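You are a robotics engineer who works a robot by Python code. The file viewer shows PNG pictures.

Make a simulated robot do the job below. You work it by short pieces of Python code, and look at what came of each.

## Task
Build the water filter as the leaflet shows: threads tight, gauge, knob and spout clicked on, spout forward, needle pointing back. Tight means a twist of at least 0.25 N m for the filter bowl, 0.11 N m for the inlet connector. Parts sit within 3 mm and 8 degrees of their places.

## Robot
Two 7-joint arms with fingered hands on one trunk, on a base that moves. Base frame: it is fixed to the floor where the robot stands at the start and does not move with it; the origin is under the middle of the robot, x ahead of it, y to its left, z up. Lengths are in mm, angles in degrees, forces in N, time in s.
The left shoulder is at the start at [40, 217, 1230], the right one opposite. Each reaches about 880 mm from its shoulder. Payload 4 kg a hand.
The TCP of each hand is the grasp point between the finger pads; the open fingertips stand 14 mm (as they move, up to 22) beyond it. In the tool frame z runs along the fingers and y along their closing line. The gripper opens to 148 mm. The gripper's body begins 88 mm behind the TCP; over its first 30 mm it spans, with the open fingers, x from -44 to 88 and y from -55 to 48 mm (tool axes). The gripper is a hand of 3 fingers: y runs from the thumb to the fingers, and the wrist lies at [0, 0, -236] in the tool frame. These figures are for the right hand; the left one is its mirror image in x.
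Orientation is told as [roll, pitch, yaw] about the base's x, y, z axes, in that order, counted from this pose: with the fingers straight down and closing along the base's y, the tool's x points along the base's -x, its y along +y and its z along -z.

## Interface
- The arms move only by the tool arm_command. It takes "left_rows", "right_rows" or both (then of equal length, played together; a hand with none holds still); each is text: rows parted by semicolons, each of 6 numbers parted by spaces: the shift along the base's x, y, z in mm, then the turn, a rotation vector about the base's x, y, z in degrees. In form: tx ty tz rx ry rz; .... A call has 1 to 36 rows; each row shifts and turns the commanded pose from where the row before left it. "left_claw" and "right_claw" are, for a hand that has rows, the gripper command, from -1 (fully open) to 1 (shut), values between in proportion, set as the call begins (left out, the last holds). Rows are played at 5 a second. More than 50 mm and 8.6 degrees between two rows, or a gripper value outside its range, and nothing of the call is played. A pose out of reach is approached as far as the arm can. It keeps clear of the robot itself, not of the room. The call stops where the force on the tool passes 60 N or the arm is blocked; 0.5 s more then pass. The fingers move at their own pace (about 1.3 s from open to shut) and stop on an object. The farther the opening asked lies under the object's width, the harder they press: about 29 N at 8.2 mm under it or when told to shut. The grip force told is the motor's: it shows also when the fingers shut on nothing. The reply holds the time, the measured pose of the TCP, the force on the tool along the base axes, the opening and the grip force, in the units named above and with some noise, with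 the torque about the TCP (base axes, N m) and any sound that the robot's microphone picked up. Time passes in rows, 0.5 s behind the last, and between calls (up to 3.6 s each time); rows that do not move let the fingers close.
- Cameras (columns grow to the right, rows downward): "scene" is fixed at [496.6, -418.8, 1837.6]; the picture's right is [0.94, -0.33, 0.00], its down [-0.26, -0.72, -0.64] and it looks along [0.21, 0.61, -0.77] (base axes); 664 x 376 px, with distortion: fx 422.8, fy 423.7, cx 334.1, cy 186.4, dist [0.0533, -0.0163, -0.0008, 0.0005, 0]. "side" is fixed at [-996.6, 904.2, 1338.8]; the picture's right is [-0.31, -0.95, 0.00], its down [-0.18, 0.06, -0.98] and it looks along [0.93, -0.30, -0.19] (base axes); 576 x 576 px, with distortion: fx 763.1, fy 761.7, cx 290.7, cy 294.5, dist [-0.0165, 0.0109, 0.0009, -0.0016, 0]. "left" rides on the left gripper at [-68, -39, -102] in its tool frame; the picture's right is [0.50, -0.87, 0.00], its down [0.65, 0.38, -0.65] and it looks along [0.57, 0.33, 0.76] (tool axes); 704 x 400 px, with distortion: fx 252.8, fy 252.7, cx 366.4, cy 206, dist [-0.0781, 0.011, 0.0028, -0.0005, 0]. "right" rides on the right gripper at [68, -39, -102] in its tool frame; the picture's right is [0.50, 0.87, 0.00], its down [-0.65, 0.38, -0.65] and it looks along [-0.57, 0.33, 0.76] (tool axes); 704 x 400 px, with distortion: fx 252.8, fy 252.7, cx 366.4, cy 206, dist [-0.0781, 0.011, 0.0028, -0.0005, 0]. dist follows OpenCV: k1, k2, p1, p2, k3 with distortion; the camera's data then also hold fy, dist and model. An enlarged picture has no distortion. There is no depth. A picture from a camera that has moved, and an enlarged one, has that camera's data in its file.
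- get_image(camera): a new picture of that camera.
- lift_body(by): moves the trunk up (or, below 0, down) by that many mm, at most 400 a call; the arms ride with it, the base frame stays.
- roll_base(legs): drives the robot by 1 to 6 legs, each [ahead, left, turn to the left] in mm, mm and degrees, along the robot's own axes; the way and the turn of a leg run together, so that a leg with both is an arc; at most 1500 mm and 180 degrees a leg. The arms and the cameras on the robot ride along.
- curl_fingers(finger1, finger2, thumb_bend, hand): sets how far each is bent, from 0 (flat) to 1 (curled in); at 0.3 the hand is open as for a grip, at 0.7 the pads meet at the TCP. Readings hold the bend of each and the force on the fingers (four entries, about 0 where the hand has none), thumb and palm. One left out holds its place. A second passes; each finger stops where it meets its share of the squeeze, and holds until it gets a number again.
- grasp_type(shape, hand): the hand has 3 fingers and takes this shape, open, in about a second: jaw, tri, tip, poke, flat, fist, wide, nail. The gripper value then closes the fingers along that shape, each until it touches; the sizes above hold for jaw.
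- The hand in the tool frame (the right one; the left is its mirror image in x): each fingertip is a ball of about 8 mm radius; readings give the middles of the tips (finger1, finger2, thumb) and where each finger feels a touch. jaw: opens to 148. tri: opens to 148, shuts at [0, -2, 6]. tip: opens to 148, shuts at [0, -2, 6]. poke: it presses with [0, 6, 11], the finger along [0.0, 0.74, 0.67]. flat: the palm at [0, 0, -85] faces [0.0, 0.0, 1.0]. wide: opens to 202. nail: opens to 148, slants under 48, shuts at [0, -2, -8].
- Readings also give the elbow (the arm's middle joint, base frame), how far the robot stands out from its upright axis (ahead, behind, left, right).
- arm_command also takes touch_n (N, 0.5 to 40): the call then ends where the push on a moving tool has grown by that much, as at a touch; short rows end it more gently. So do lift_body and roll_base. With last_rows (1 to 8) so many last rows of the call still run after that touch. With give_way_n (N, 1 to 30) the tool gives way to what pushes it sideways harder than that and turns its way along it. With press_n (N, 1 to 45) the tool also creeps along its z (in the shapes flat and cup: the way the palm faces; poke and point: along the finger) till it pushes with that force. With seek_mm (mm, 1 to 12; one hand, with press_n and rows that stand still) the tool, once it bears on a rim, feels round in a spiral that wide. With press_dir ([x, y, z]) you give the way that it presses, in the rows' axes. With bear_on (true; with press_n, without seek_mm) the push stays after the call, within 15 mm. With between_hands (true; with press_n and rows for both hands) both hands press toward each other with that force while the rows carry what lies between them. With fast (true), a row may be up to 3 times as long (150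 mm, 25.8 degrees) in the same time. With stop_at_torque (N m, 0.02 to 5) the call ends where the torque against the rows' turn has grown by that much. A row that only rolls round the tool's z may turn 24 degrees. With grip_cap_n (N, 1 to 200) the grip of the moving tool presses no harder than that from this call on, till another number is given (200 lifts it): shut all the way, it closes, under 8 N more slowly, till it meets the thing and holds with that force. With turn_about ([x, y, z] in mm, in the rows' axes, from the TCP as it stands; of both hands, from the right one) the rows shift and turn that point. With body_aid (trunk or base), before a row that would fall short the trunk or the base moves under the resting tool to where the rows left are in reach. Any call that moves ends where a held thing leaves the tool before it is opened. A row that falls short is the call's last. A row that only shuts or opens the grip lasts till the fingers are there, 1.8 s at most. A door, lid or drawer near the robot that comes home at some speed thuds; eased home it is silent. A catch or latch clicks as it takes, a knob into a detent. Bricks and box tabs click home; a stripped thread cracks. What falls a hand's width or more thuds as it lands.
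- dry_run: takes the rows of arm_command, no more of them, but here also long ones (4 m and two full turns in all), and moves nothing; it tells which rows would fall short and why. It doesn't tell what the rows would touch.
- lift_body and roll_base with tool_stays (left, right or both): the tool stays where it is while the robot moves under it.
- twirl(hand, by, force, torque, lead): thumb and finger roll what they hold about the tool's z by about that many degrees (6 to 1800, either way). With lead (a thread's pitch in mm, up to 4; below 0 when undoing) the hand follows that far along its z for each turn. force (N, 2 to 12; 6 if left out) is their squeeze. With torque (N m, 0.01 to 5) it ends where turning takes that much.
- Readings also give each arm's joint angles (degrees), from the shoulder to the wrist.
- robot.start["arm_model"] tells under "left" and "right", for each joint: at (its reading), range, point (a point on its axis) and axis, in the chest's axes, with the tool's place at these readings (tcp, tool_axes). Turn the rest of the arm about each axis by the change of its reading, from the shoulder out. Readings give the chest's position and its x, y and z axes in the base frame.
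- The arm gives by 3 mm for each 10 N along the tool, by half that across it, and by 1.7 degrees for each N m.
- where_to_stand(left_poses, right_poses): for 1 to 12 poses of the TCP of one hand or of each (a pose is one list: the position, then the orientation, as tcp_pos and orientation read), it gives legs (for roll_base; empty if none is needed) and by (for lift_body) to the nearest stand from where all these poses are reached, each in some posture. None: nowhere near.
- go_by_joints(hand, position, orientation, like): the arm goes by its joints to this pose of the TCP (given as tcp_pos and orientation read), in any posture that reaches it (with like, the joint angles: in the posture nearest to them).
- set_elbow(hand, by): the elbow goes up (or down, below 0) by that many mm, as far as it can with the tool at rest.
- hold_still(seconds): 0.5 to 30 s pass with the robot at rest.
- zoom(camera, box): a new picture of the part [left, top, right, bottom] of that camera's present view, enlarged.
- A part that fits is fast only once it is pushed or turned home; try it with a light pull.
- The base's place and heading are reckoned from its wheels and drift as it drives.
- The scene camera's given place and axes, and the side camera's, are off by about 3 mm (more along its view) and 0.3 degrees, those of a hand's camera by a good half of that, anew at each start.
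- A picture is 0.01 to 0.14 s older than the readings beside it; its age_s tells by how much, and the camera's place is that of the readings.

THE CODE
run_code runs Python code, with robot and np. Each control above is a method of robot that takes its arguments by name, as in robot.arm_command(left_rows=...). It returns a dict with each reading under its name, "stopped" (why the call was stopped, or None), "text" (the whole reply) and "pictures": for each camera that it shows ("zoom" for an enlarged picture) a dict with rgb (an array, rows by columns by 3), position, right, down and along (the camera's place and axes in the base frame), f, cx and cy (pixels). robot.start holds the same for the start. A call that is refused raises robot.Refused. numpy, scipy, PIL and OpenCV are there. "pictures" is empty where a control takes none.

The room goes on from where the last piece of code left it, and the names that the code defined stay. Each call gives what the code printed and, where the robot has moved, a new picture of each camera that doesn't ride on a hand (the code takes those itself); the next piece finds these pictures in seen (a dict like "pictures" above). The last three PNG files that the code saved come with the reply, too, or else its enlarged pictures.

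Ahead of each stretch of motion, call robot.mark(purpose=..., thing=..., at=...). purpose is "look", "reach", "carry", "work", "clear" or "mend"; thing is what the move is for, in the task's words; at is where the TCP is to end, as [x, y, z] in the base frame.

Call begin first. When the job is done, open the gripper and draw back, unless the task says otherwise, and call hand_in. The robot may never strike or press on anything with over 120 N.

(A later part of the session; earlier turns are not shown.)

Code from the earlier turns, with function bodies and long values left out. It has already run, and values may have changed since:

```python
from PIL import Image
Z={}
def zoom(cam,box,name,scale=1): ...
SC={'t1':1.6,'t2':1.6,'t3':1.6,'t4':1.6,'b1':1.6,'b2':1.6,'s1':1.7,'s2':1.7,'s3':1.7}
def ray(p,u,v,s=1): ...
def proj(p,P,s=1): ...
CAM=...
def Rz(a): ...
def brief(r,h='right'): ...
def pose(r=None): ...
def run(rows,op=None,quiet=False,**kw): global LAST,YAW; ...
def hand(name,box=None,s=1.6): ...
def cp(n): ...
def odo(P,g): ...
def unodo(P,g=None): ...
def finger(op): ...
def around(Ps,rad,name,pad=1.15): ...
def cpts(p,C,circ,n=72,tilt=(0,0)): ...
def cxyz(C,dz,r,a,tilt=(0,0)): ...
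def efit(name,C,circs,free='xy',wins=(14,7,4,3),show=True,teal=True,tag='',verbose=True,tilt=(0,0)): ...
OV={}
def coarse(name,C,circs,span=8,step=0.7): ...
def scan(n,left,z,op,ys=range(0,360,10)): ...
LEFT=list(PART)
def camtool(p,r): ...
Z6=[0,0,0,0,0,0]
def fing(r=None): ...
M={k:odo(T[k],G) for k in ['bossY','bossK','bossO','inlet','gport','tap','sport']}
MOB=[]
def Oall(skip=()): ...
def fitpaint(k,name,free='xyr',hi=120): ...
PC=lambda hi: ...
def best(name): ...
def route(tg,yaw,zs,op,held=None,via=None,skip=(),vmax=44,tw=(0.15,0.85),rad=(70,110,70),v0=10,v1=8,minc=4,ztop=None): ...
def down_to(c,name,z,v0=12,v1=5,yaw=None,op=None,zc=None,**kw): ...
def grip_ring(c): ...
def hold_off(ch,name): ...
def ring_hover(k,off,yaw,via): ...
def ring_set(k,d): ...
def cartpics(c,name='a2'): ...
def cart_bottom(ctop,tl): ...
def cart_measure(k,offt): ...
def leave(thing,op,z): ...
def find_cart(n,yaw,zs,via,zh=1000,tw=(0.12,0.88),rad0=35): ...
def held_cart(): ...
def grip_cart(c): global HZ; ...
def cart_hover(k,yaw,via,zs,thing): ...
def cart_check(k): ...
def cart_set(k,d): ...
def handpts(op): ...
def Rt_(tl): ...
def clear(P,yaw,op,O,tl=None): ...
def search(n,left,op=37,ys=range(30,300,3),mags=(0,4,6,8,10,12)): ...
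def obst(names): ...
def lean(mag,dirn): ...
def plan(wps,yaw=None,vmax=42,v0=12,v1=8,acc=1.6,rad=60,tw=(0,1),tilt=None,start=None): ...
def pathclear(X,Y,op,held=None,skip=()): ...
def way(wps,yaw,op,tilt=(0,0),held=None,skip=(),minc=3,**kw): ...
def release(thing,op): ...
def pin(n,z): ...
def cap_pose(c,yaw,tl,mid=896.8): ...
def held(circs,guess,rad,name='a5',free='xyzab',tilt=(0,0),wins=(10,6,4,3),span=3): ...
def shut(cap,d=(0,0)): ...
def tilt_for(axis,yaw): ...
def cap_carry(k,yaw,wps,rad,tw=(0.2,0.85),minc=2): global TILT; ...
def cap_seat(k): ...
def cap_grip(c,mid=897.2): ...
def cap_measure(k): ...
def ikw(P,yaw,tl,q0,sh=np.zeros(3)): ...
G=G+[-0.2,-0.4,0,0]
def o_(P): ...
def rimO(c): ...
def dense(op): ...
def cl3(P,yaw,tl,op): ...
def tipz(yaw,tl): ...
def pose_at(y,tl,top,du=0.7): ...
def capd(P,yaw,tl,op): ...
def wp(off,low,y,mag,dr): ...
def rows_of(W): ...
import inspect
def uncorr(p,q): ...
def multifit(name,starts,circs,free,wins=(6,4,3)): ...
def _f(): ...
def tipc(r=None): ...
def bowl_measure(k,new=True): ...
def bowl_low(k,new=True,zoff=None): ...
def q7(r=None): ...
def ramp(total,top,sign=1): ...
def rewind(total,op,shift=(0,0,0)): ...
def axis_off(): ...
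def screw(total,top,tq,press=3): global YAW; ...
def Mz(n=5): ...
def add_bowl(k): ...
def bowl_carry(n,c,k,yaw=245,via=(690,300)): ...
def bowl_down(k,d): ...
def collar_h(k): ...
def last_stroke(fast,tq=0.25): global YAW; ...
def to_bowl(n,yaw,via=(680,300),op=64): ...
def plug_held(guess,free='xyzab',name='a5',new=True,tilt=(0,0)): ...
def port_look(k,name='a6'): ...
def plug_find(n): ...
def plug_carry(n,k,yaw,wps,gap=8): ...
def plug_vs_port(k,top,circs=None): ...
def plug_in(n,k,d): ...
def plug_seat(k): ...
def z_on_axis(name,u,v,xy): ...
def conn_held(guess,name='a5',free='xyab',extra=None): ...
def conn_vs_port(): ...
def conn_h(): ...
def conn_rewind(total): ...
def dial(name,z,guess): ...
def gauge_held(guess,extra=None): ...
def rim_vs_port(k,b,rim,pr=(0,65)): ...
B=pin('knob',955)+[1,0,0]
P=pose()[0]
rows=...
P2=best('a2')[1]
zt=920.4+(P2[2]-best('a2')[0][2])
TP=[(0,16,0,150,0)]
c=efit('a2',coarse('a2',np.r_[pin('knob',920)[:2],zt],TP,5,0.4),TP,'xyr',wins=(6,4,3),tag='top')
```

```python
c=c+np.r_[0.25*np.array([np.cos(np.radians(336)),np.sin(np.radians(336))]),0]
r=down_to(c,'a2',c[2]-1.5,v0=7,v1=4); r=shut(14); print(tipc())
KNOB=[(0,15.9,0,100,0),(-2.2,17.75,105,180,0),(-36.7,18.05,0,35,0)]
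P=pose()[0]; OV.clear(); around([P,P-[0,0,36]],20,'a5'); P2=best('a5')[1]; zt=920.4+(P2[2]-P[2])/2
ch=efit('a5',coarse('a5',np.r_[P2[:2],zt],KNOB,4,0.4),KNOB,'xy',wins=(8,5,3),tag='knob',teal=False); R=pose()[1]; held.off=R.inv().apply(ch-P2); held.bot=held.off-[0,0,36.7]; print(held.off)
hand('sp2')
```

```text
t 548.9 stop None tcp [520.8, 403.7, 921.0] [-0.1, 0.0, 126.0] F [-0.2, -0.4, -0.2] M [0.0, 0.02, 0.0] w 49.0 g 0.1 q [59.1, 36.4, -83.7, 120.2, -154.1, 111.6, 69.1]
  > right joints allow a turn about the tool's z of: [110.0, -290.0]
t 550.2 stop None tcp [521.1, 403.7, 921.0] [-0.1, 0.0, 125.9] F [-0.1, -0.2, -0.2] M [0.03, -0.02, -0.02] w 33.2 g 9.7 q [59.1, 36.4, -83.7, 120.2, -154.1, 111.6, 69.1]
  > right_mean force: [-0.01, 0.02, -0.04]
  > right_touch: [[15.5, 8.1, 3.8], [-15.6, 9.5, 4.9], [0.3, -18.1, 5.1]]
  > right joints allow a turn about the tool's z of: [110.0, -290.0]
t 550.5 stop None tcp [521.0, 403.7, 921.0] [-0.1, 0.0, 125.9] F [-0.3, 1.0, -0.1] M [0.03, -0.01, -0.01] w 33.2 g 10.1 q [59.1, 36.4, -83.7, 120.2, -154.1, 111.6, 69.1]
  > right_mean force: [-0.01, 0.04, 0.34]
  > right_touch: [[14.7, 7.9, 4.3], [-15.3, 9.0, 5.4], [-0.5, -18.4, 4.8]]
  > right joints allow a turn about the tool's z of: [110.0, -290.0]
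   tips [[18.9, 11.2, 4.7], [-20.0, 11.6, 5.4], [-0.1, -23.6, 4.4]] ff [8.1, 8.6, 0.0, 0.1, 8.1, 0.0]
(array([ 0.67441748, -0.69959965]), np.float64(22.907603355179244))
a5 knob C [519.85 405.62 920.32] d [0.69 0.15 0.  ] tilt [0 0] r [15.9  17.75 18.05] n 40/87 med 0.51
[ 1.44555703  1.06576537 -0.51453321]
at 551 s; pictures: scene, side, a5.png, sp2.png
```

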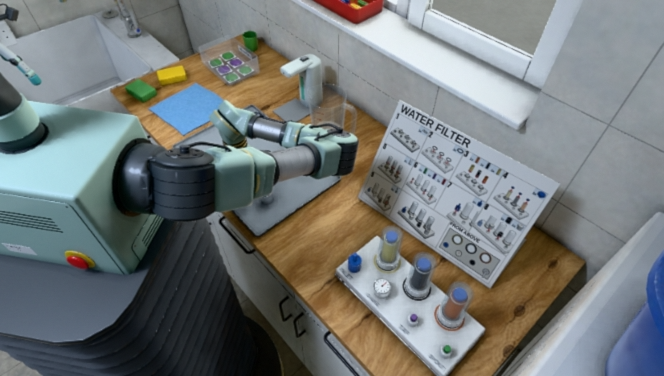

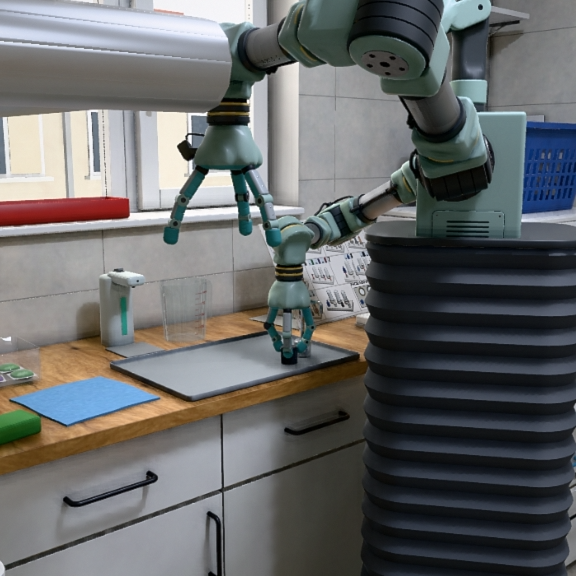

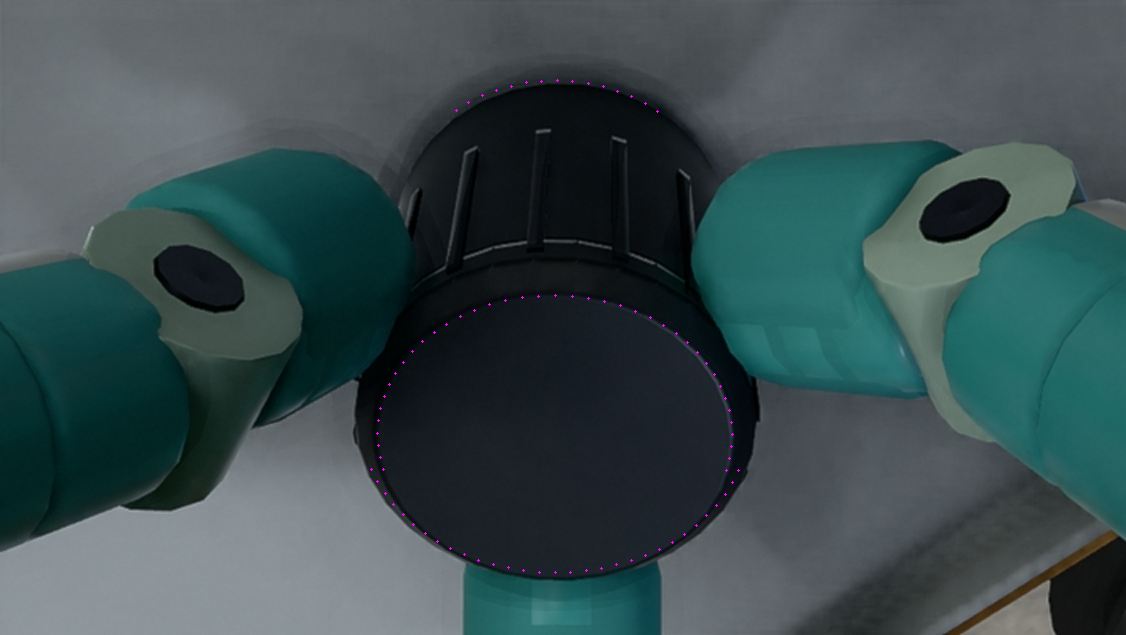

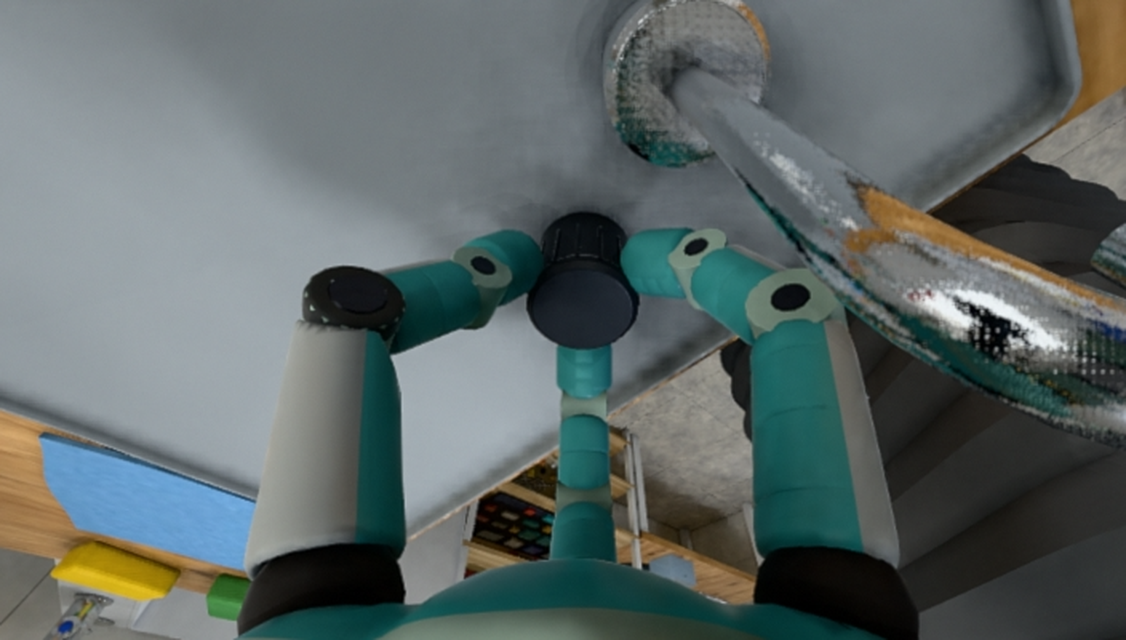

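```python
OV.clear(); ch,tl_=multifit('a5',[(ch+np.r_[k*0.76*np.array([np.cos(np.radians(336)),np.sin(np.radians(336))]),k],(0,0)) for k in (0,1,2,3)],KNOB,'xyzab',wins=(10,6,4,3))
ch=efit('a5',ch,KNOB,'xyzab',wins=(6,4,3),tag='knob',teal=False,tilt=tl_); Image.open('a5.png').save('a4.png')
held.off=R.inv().apply(ch-P2); held.axis=R.inv().apply(Rt_(efit.tilt)[:,2]); held.bot=held.off-36.7*held.axis; print(held.off,held.axis,held.bot)
P=pose()[0]; yw=109; o=Rz(yw)@held.bot; E=np.r_[M['tap'][:2]-o[:2],930.3+8-o[2]]
rows=way([[P[0],P[1],1075],[640,340,1085],[705,190,1080],[730,10,1078],[E[0]-6,E[1],1072],E],yw,34,held=(18.5,37),skip=('knob','plugP'),rad=40,v0=7,v1=6,tw=(0.25,0.7),minc=5)
if rows is not None:
    robot.mark(purpose='carry',thing='knob',at=[float(E[0]),float(E[1]),948.0])
    r=run(rows,op=0,grip_cap_n=22); LEFT.remove('knob'); fing(); print(tipc())
    P,R=pose(); OV.clear(); around([P,np.r_[M['tap'][:2],912]],20,'a5'); P2=best('a5')[1]
    ch=efit('a5',coarse('a5',P2+R.apply(held.off),KNOB,2,0.4),KNOB,'xyab',wins=(8,5,3),tag='knob',teal=False); b=cxyz(ch,-36.7,0,np.zeros(1),efit.tilt)[0]; print(R.inv().apply(ch-P2))
    d=rim_vs_port('tap',b,18.05,pr=(0,60))
```

```text
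a5  C [520.76 405.19 922.16] d [ 0.91 -0.43  1.84] tilt [-0.5  1.3] r [15.9  17.75 18.05] n 58/87 med 0.29
a5  C [520.76 405.19 922.16] d [ 0.22 -0.12  0.85] tilt [-0.5  1.3] r [15.9  17.75 18.05] n 58/87 med 0.28
a5  C [520.75 405.19 922.14] d [-0.49  0.19 -0.17] tilt [-0.5  1.3] r [15.9  17.75 18.05] n 58/87 med 0.26
a5  C [520.76 405.19 922.16] d [-1.17  0.5  -1.15] tilt [-0.5  1.3] r [15.9  17.75 18.05] n 58/87 med 0.30
a5 knob C [520.74 405.2  922.11] d [-0.02  0.01 -0.05] tilt [-0.5  1.3] r [15.9  17.75 18.05] n 72/87 med 0.28
[0.58481089 0.59240903 1.28314288] [-0.0065263  -0.02472512  0.99967298] [  0.82432613   1.499821   -35.40485564]
clear: hand (10.8, 'bowlO', 25) held (5.7, 'tap', 25) rows 26
t 557.0 stop None tcp [788.9, -116.6, 971.7] [0.0, 0.1, 109.4] F [-0.4, 0.4, -0.5] M [-0.01, -0.02, -0.01] w 33.7 g 15.4 q [76.8, 126.2, -109.8, 108.7, -111.3, 68.9, 3.1]
  > right_touch: [[14.0, 7.4, 4.3], [-16.2, 8.3, 4.8], [-0.9, -18.3, 5.2]]
  > right joints allow a turn about the tool's z of: [210.0, -180.0]
   tips [[17.6, 10.1, 5.0], [-20.4, 10.7, 3.9], [-0.1, -23.6, 4.4]] ff [12.0, 14.7, 0.1, 0.0, 15.5, 0.1]
(array([ 1.58508078, -1.3217825 ]), np.float64(22.32766086891827))
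a5 knob C [ 788.71 -113.61  972.96] d [ 0.26 -0.03  0.  ] tilt [-1.1  2.4] r [15.9  17.75 18.05] n 76/87 med 0.44
[ 1.71569769 -0.93226214  1.28511666]
a6 rim C [ 787.49 -114.19  936.3 ] d [0.33 0.1  0.  ] tilt [0 0] r [18.05] n 13/15 med 0.23
a6 tap C [ 786.42 -116.57  930.29] d [ 0.16 -0.18  0.  ] tilt [0 0] r [11.52] n 25/25 med 0.21
port - bottom [-1.07 -2.38 -6.01]
at 557 s; pictures: scene, side, a4.png, a5.png, a6.png
```

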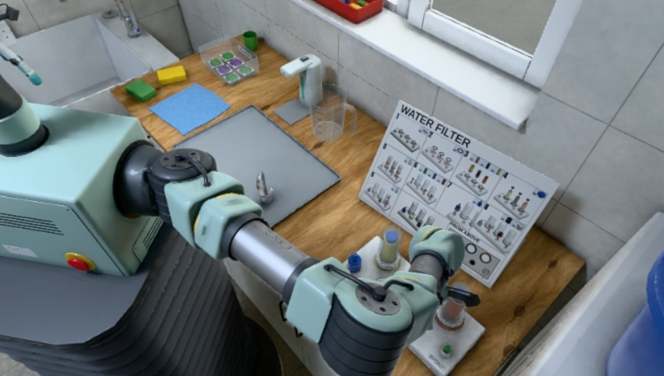

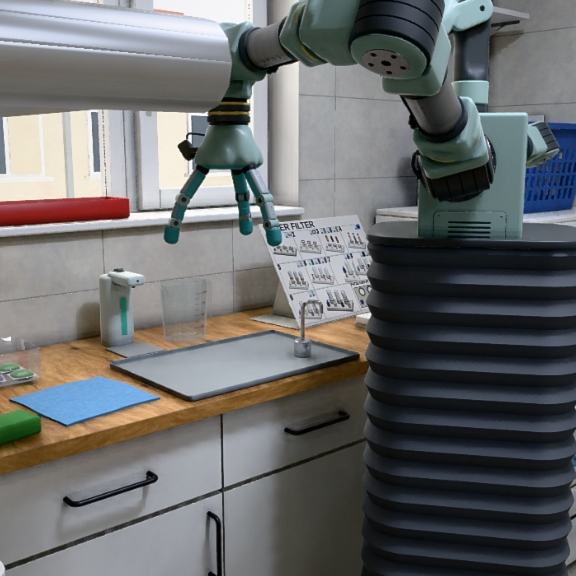

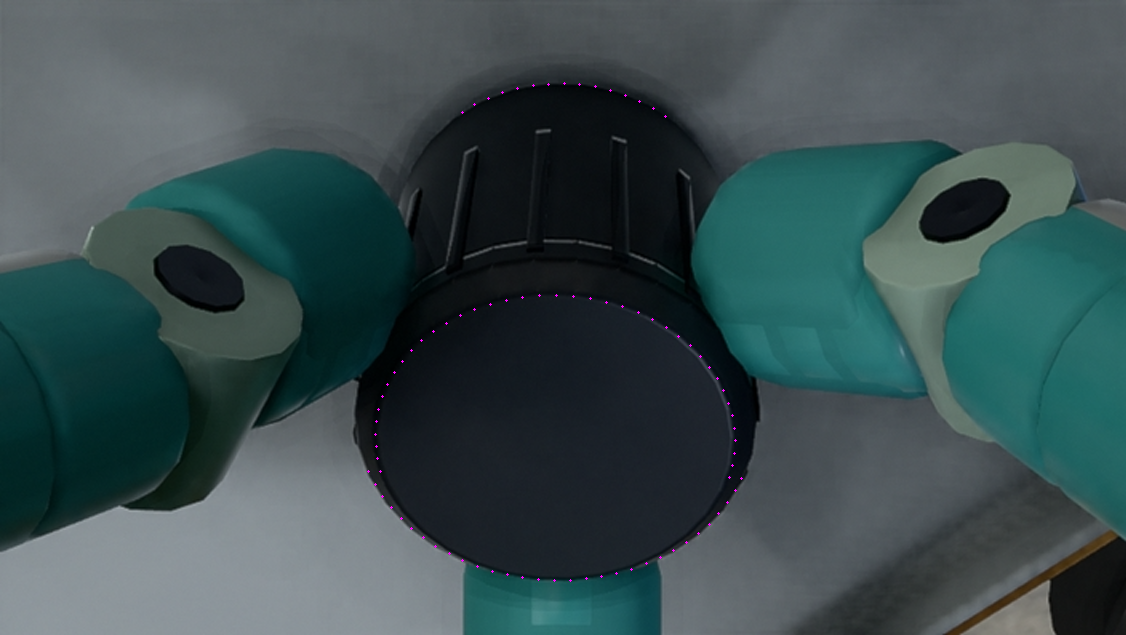

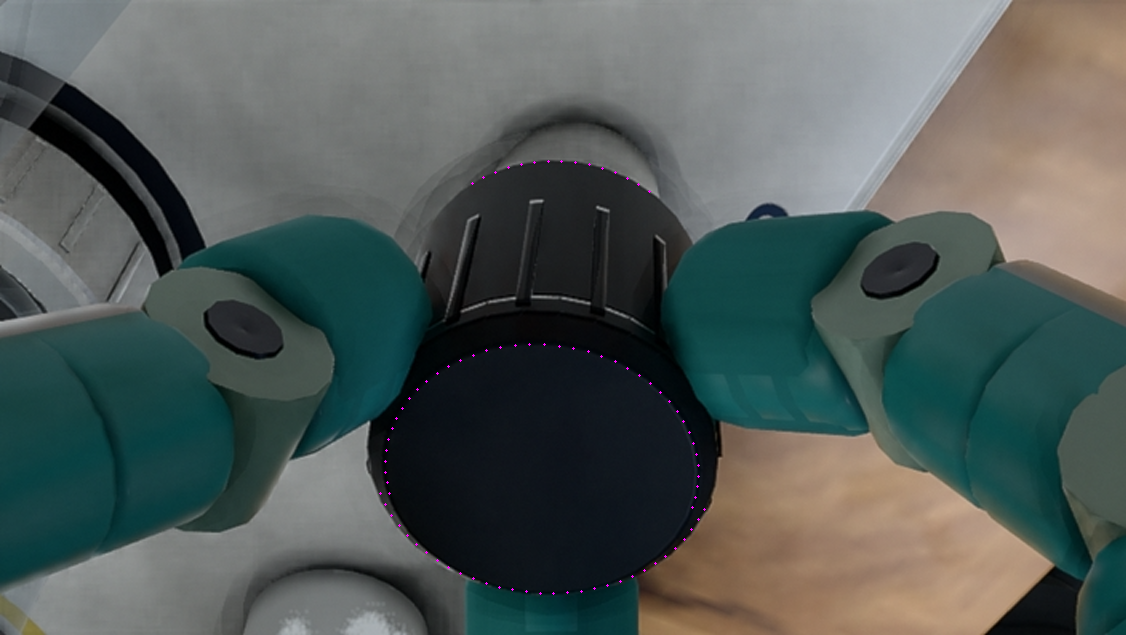

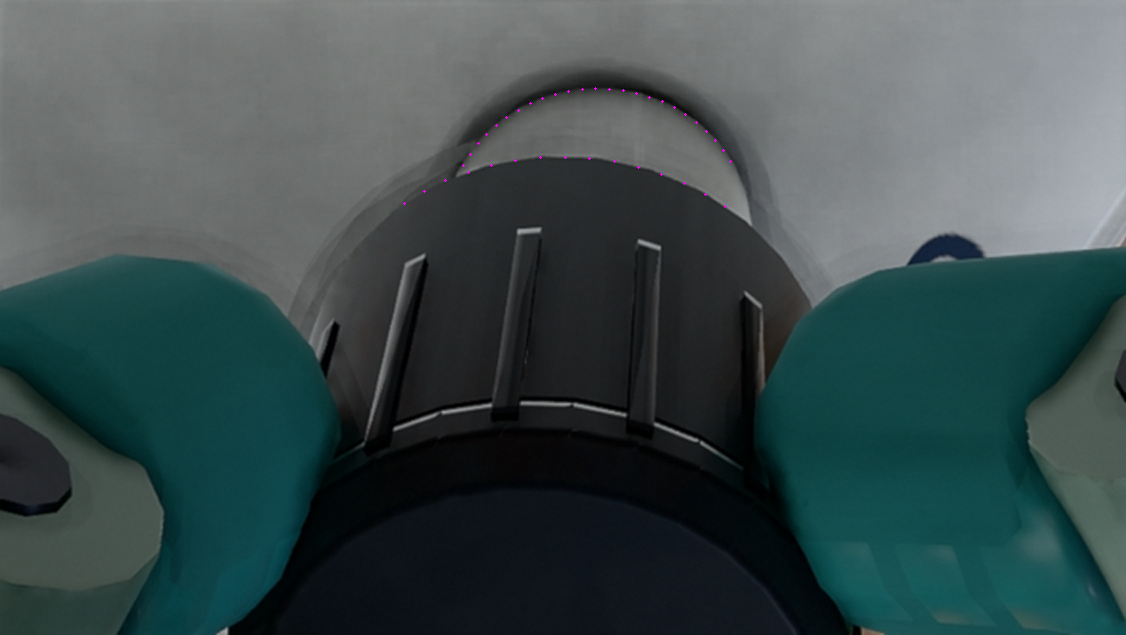

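```python
e=np.array([-2.24,-2.94]); z0=pose()[0][2]
rows=[[e[0]*.55,e[1]*.55,-1,0.5,-1.05,0],[e[0]*.45,e[1]*.45,-1.5,0.4,-0.85,0],[0,0,-2,0,0,0],[0,0,-2.5,0,0,0]]+[[0,0,-3,0,0,0]]*3+[[0,0,-2,0,0,0]]*5
r=run(rows,touch_n=6); fing(); print('went',z0-pose()[0][2])
def knob_z():
    P,R=pose(); OV.clear(); around([P,P-[0,0,38]],20,'a5'); P2=best('a5')[1]
    ch=efit('a5',coarse('a5',P2+R.apply([1.7,-0.9,1.3]),KNOB,3,0.4),KNOB,'xyzab',wins=(8,5,3),tag='knob',teal=False); print('in hand',R.inv().apply(ch-P2).round(2),'TCP',P,P2.round(1)); return ch
ch=knob_z()
```

```text
t 560.1 stop None tcp [787.4, -118.2, 946.6] [-2.0, -0.1, 109.2] F [0.3, -0.2, 2.7] M [0.0, -0.04, -0.02] w 33.5 g 21.6 q [81.7, 126.4, -116.5, 108.2, -114.5, 64.5, 5.5]
  > right_touch: [[13.5, 6.9, 4.1], [-15.6, 8.0, 5.1], [-0.6, -18.7, 4.6]]
  > right joints allow a turn about the tool's z of: [210.0, -180.0]
   tips [[17.6, 10.1, 5.0], [-20.4, 10.7, 3.9], [-0.1, -23.6, 4.4]] ff [14.7, 17.4, 0.0, 0.0, 18.5, 0.0]
went 25.100000000000023
a5 knob C [ 788.57 -116.72  950.04] d [ 0.39 -0.18  0.48] tilt [-0.9  0.4] r [15.9  17.75 18.05] n 62/87 med 0.52
in hand [ 0.9  -0.84  1.78] TCP [ 787.4 -118.2  946.6] [ 788.1 -117.8  948.2]
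at 560 s; pictures: scene, side, a5.png
```

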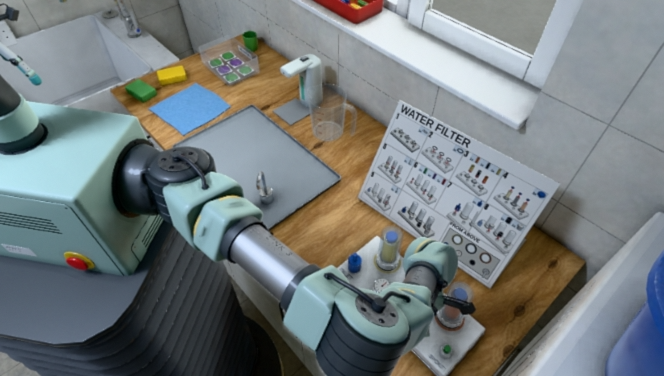

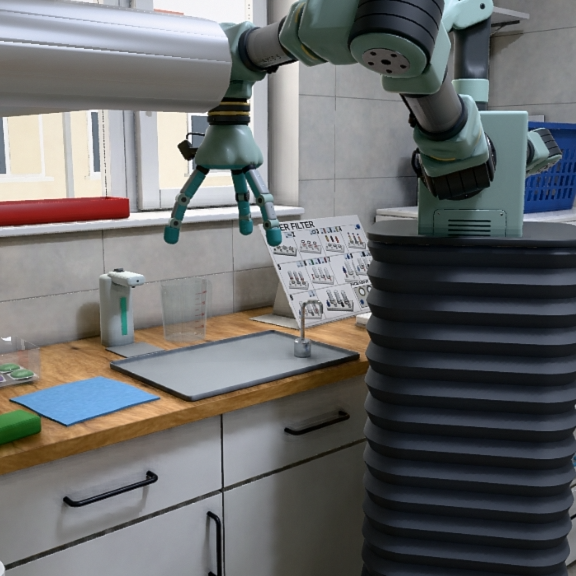

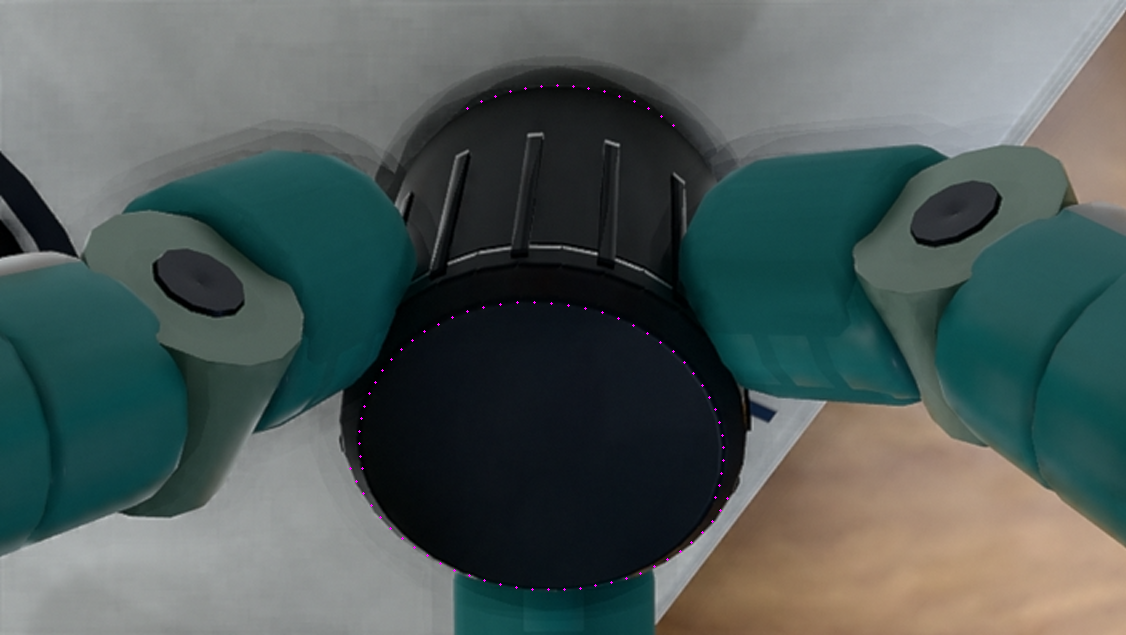

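```python
P=pose()[0]; robot.mark(purpose='work',thing='knob',at=[float(P[0]),float(P[1]),float(P[2]-2)])
r=run([[0,0,-1,0,0,0]]*5,touch_n=9); fing(); ch=knob_z()
```

```text
t 561.4 stop None tcp [786.8, -119.3, 945.8] [-2.1, 0.1, 109.3] F [0.1, -1.3, 9.9] M [0.01, -0.05, 0.01] w 33.5 g 21.9 q [82.0, 126.3, -117.0, 107.8, -114.4, 64.1, 5.4]
  > right_touch: [[13.7, 6.5, 3.7], [-16.0, 8.0, 5.0], [-0.6, -19.4, 4.8]]
  > right joints allow a turn about the tool's z of: [210.0, -180.0]
  > heard: snap
   tips [[17.9, 10.4, 3.7], [-20.4, 10.7, 3.9], [-0.1, -23.6, 4.4]] ff [18.0, 21.6, 0.0, 0.1, 22.4, 0.0]
a5 knob C [ 787.9  -116.92  949.34] d [ 1.13 -1.    2.08] tilt [-0.9 -0.3] r [15.9  17.75 18.05] n 59/87 med 0.50
in hand [ 1.14 -1.35  3.36] TCP [ 786.8 -119.3  945.8] [ 787.1 -118.4  945.9]
at 561 s; pictures: scene, side, a5.png
```

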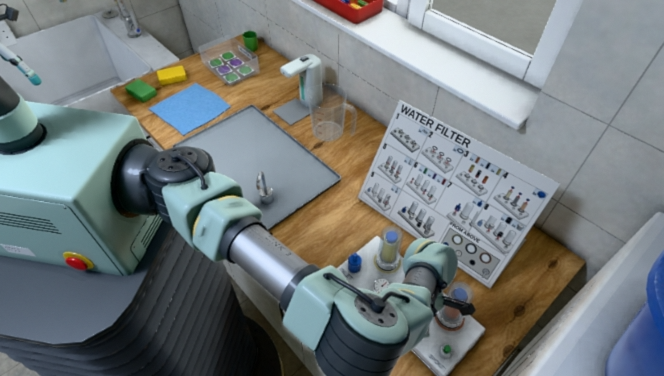

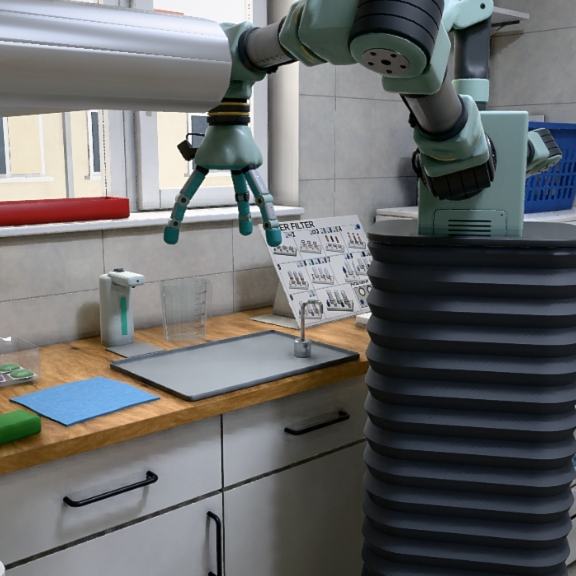

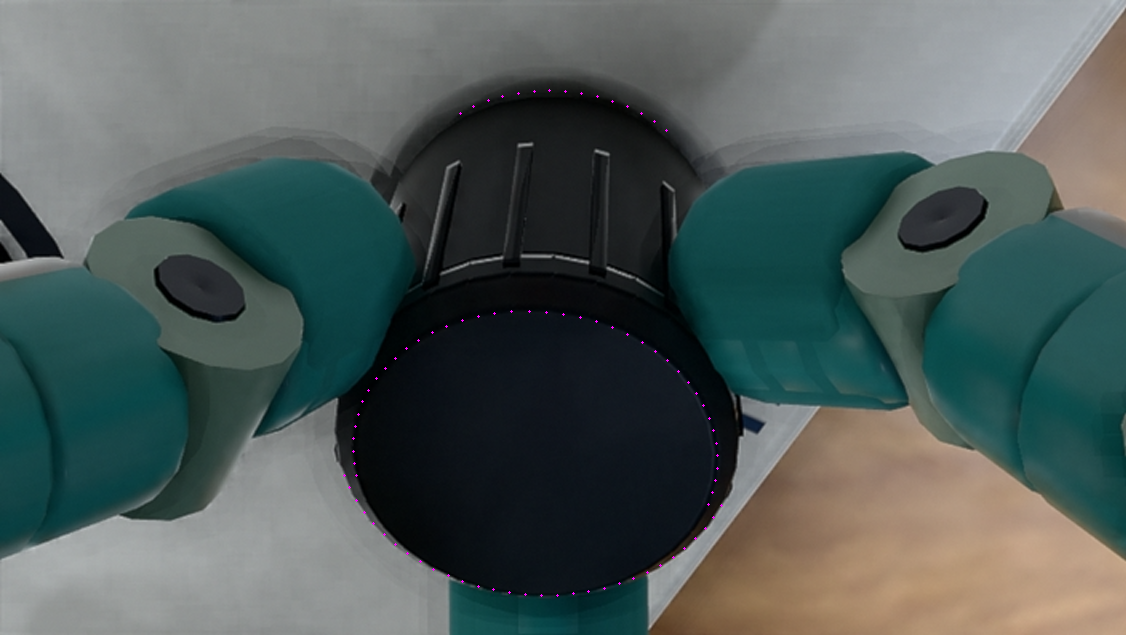

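```python
r=run([[0,0,a,0,0,0] for a in (2,2,1.3,1,0.8)]+[Z6,Z6],touch_n=15); fing(); ch=knob_z()
```

```text
t 563.4 stop None tcp [787.1, -117.8, 946.0] [-1.9, -0.1, 109.3] F [0.1, 0.1, -5.3] M [0.01, 0.03, -0.04] w 32.8 g 21.7 q [81.5, 126.4, -116.5, 108.0, -114.2, 64.3, 5.3]
  > right_mean force: [-1.04, 1.29, -4.08]
  > right_touch: [[13.3, 7.9, 4.4], [-15.8, 8.5, 4.0], [-0.9, -18.0, 4.5]]
  > right joints allow a turn about the tool's z of: [210.0, -180.0]
   tips [[18.3, 10.3, 4.7], [-20.4, 10.7, 3.9], [0.1, -21.8, 5.0]] ff [16.2, 20.9, 0.0, 0.0, 21.3, 0.0]
a5 knob C [ 788.53 -117.91  949.02] d [ 0.52 -0.51  1.  ] tilt [-0.8 -0.4] r [15.9  17.75 18.05] n 60/87 med 0.49
in hand [ 1.05 -0.62  2.31] TCP [ 787.1 -117.8  946. ] [ 788.4 -119.1  946.7]
at 563 s; pictures: scene, side, a5.png
```

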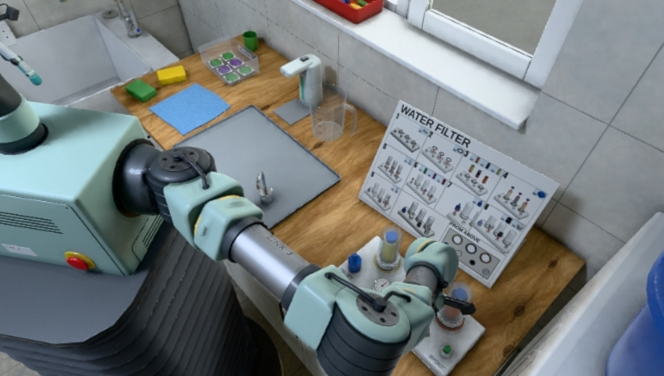

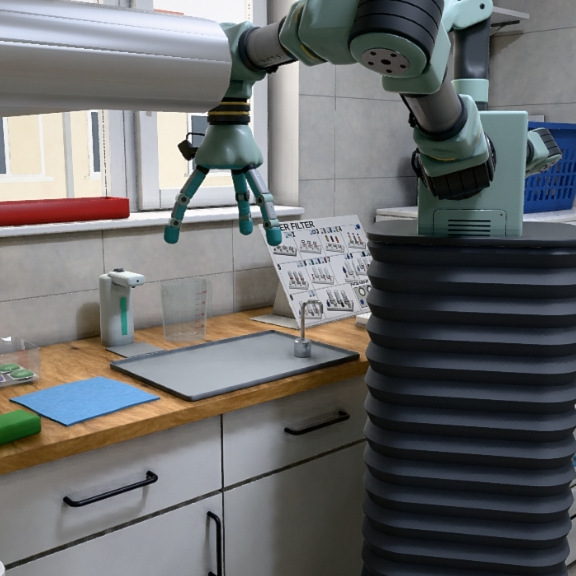

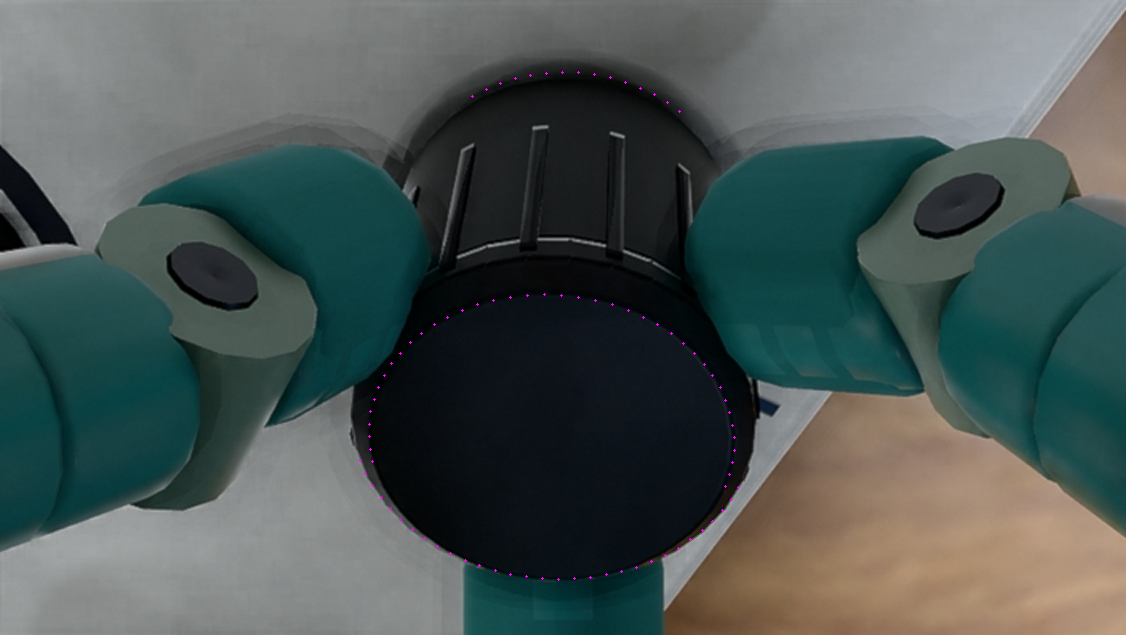

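```python
release('knob',45); M['tap'][:2]=[787.4,-116.8]; MOB.append((*M['tap'][:2],18.5,949,'knobM'))
P=pose()[0]; B=pin('spout',1052)
rows=way([[P[0],P[1],1000],[P[0]-22,P[1]+2,1072],[725,20,1078],[690,220,1080],[B[0]+10,B[1]-5,1078],B],152,45,rad=35,v0=8,tw=(0.25,0.85),skip=('knobM','plugP'),minc=4)
if rows is not None:
    robot.mark(purpose='reach',thing='spout',at=[float(B[0]),float(B[1]),942.0])
    r=run(rows); OV.clear(); around([pin('spout',884),pin('spout',1016),pin('spout',1000)+[-20,-38,0]],20,'a2'); print(best('a2')); around([pin('spout',884),pin('spout',919)],21,'a3')
```

```text
> right_mean force: [0.25, 0.13, -0.02]
  > right joints allow a turn about the tool's z of: [210.0, -180.0]
clear: hand (11.2, 'bowlO', 1) held (999, '', 0) rows 21
t 570.5 stop None tcp [569.5, 355.9, 1053.3] [-0.1, -0.1, 151.7] F [0.1, -0.4, -0.5] M [0.06, 0.01, 0.03] w 43.5 g 0.0 q [69.5, 48.2, -71.0, 133.6, -142.9, 126.9, 35.1]
  > right joints allow a turn about the tool's z of: [150.0, -230.0]
(array([ 569.52186768,  356.47221036, 1054.02572386]), array([ 569.54373536,  357.04442073, 1054.75144771]))
at 570 s; pictures: scene, side, a2.png, a3.png
```

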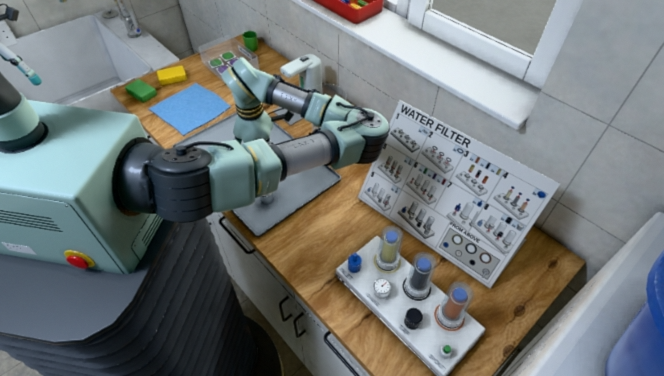

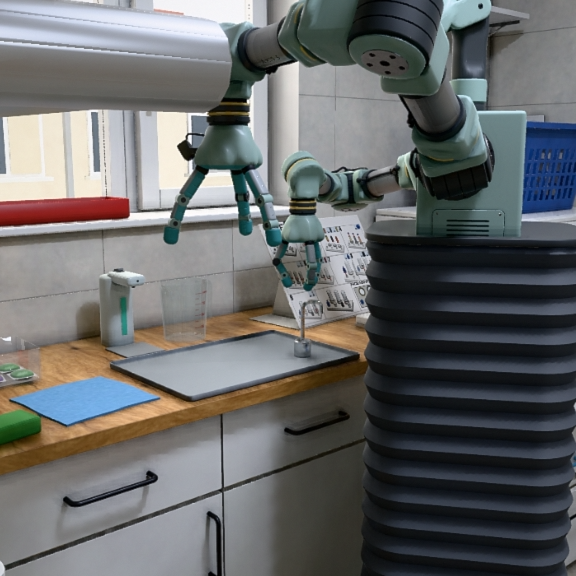

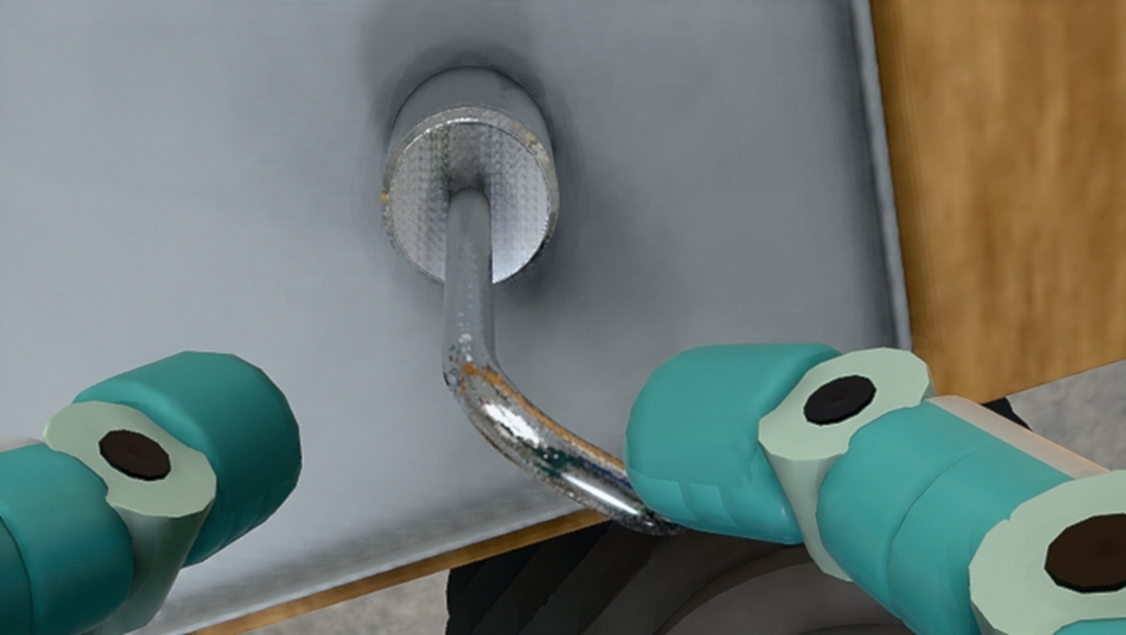

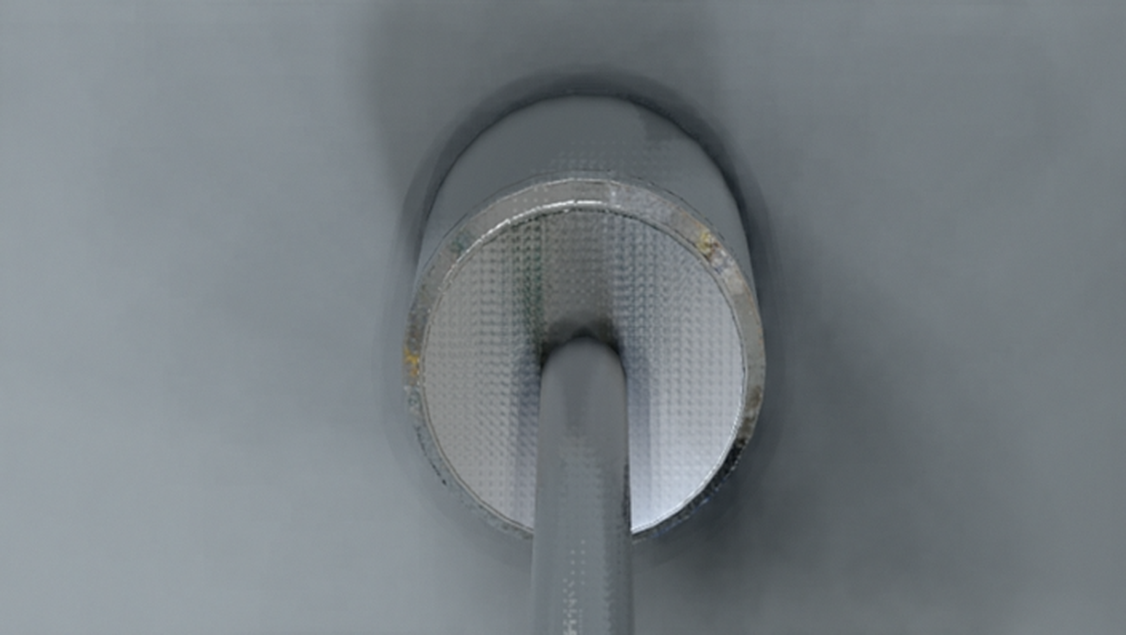

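```python
OV.clear(); P2=best('a3')[1]; zt=919.5+(P2[2]-best('a3')[0][2])
TP=[(0,16.5,0,150,0)]; cs=efit('a3',coarse('a3',np.r_[pin('spout',920)[:2],zt],TP,5,0.4),TP,'xyr',wins=(6,4,3),tag='top')
efit('a3',cs,[(-2.2,18.5,95,150,0)],'r',wins=(8,5,3),tag='outer'); efit('a3',cs,[(-35.8,18.5,0,50,-1)],'r',wins=(10,5,3),tag='bottom')
zoom('side',[275,280,345,365],'b1',1.5); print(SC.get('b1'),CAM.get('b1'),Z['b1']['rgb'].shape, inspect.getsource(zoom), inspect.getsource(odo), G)
```

```text
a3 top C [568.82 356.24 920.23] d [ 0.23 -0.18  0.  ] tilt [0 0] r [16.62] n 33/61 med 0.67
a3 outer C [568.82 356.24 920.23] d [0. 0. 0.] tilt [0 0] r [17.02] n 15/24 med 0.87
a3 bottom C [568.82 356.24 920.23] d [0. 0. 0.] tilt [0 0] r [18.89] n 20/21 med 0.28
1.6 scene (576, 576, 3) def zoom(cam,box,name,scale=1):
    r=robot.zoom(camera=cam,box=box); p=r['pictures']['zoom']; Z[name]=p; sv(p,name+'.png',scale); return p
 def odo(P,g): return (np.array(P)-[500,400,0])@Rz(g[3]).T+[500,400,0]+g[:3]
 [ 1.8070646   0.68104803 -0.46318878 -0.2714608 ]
at 570 s; pictures: a3.png, b1.png
```

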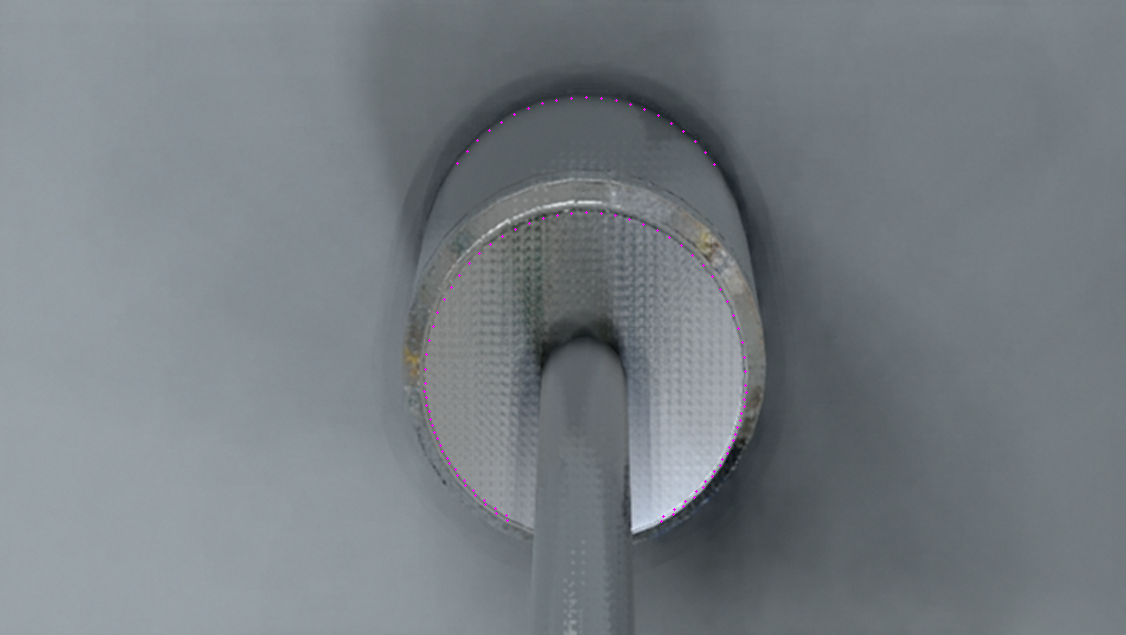

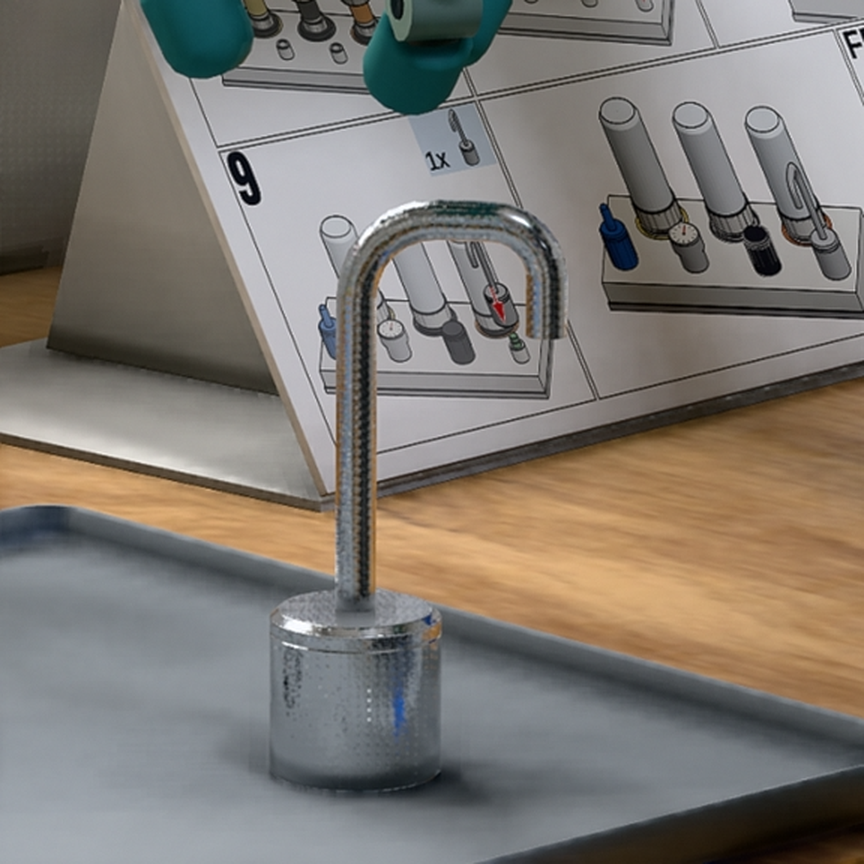

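```python
SC['b1']=1.5; CAM['b1']='side'; ps=cp('b1')
# anchor the side view on the base's top centre
o_,d_=ray(ps,356,608,1.5); Bw=np.array([567.0,356.5,919.5]); t=(Bw-o_)@d_; Bs=o_+t*d_; print('anchor',Bs.round(1))
SP=[(356,500),(356,400),(356,300),(362,268),(378,242),(400,226),(430,219),(470,220),(505,226),(530,243),(543,270),(547,305),(548,336)]
def profile(th):
    e=np.array([np.cos(np.radians(th)),np.sin(np.radians(th)),0]); n=np.array([-e[1],e[0],0]); out=[]
    for u,v in SP:
        o,d=ray(ps,u,v,1.5); X=o+d*((Bs-o)@n)/(d@n)-Bs; out.append((X@e,X[2]))
    return np.array(out)
from scipy.interpolate import splprep,splev
def curve(pr,th,base,Rm=np.eye(3)):
    tck,_=splprep(np.vstack([[0,0],pr]).T,s=0.5); h,v=splev(np.linspace(0,1,300),tck)
    return base+np.stack([h*np.cos(np.radians(th)),h*np.sin(np.radians(th)),v],1)@Rm.T
HP={'a2':[(468,300),(470,370),(490,408),(520,440),(560,470),(600,495),(640,513)],'sp1':[(700,88),(750,122),(800,145),(900,168),(1000,182)]}
CAM['sp1']='right'; SC['sp1']=1.6
for th in range(-130,-105,3):
    pr=profile(th); e=[]
    for n,pts in HP.items():
        base=np.r_[cs[:2],920.2 if n=='a2' else 919.7]; uv=proj(cp(n),curve(pr,th,base),SC[n]); e.append(np.mean([np.hypot(*(uv-q).T).min() for q in pts]))
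    print(th,np.round(e,1),'top %.1f reach %.1f end %.1f'%(pr[:,1].max(),pr[-1,0],pr[-1,1]))
print(profile(-118).round(1).tolist())
```

```text
anchor [566.8 355.2 920.4]
-130 [ 8.1 14. ] top 89.0 reach 44.1 end 64.8
-127 [ 6.2 10. ] top 88.8 reach 43.4 end 64.3
-124 [2.5 6. ] top 88.5 reach 42.8 end 63.8
-121 [3.2 6. ] top 88.2 reach 42.3 end 63.3
-118 [7.4 8.6] top 88.0 reach 42.0 end 62.8
-115 [11.5 12.9] top 87.7 reach 41.8 end 62.3
-112 [15.6 17.1] top 87.5 reach 41.7 end 61.9
-109 [19.6 21.2] top 87.4 reach 41.7 end 61.4
-106 [23.6 25.1] top 87.2 reach 41.8 end 60.9
[[-0.1, 24.4], [-0.2, 46.9], [-0.3, 69.3], [1.0, 76.4], [4.5, 82.4], [9.3, 86.1], [15.9, 87.9], [24.7, 88.0], [32.4, 86.9], [37.9, 83.3], [40.8, 77.4], [41.7, 69.7], [42.0, 62.8]]
at 570 s; pictures: none, as the robot has not moved
```

```python
PROF=profile(-122.5); P,R=pose(); P2=best('a3')[1]
rows,X,Y=plan([[cs[0],cs[1],1030],[cs[0],cs[1],940.5]],yaw=147.5,v0=8,v1=4,vmax=22,rad=8,start=(P2,R),tw=(0,0.2),tilt=(0,0)); print(np.round(X,1).tolist(),np.round(Y,1))
r=run(rows,op=30); OV.clear(); around([np.r_[cs[:2],884],np.r_[cs[:2],945]],20,'a3'); hand('a1'); print(best('a3'))
```

```text
[[569.5, 357.0, 1054.8], [569.3, 356.8, 1047.3], [569.0, 356.4, 1035.3], [568.8, 356.2, 1016.2], [568.8, 356.2, 995.6], [568.8, 356.2, 975.1], [568.8, 356.2, 959.8], [568.8, 356.2, 950.2], [568.8, 356.2, 944.2], [568.8, 356.2, 940.5]] [151.7 150.5 148.  147.5 147.5 147.5 147.5 147.5 147.5 147.5]
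t 572.6 stop None tcp [568.1, 356.2, 940.0] [0.1, 0.0, 147.5] F [-0.8, -0.2, -0.4] M [0.01, -0.01, 0.0] w 30.8 g 0.0 q [54.8, 47.3, -76.3, 127.2, -154.3, 114.5, 40.1]
  > right joints allow a turn about the tool's z of: [140.0, -260.0]
(array([567.24935534, 356.13911424, 940.68376221]), array([566.39871069, 356.07822849, 941.36752442]))
at 573 s; pictures: scene, side, a3.png, a1.png
```

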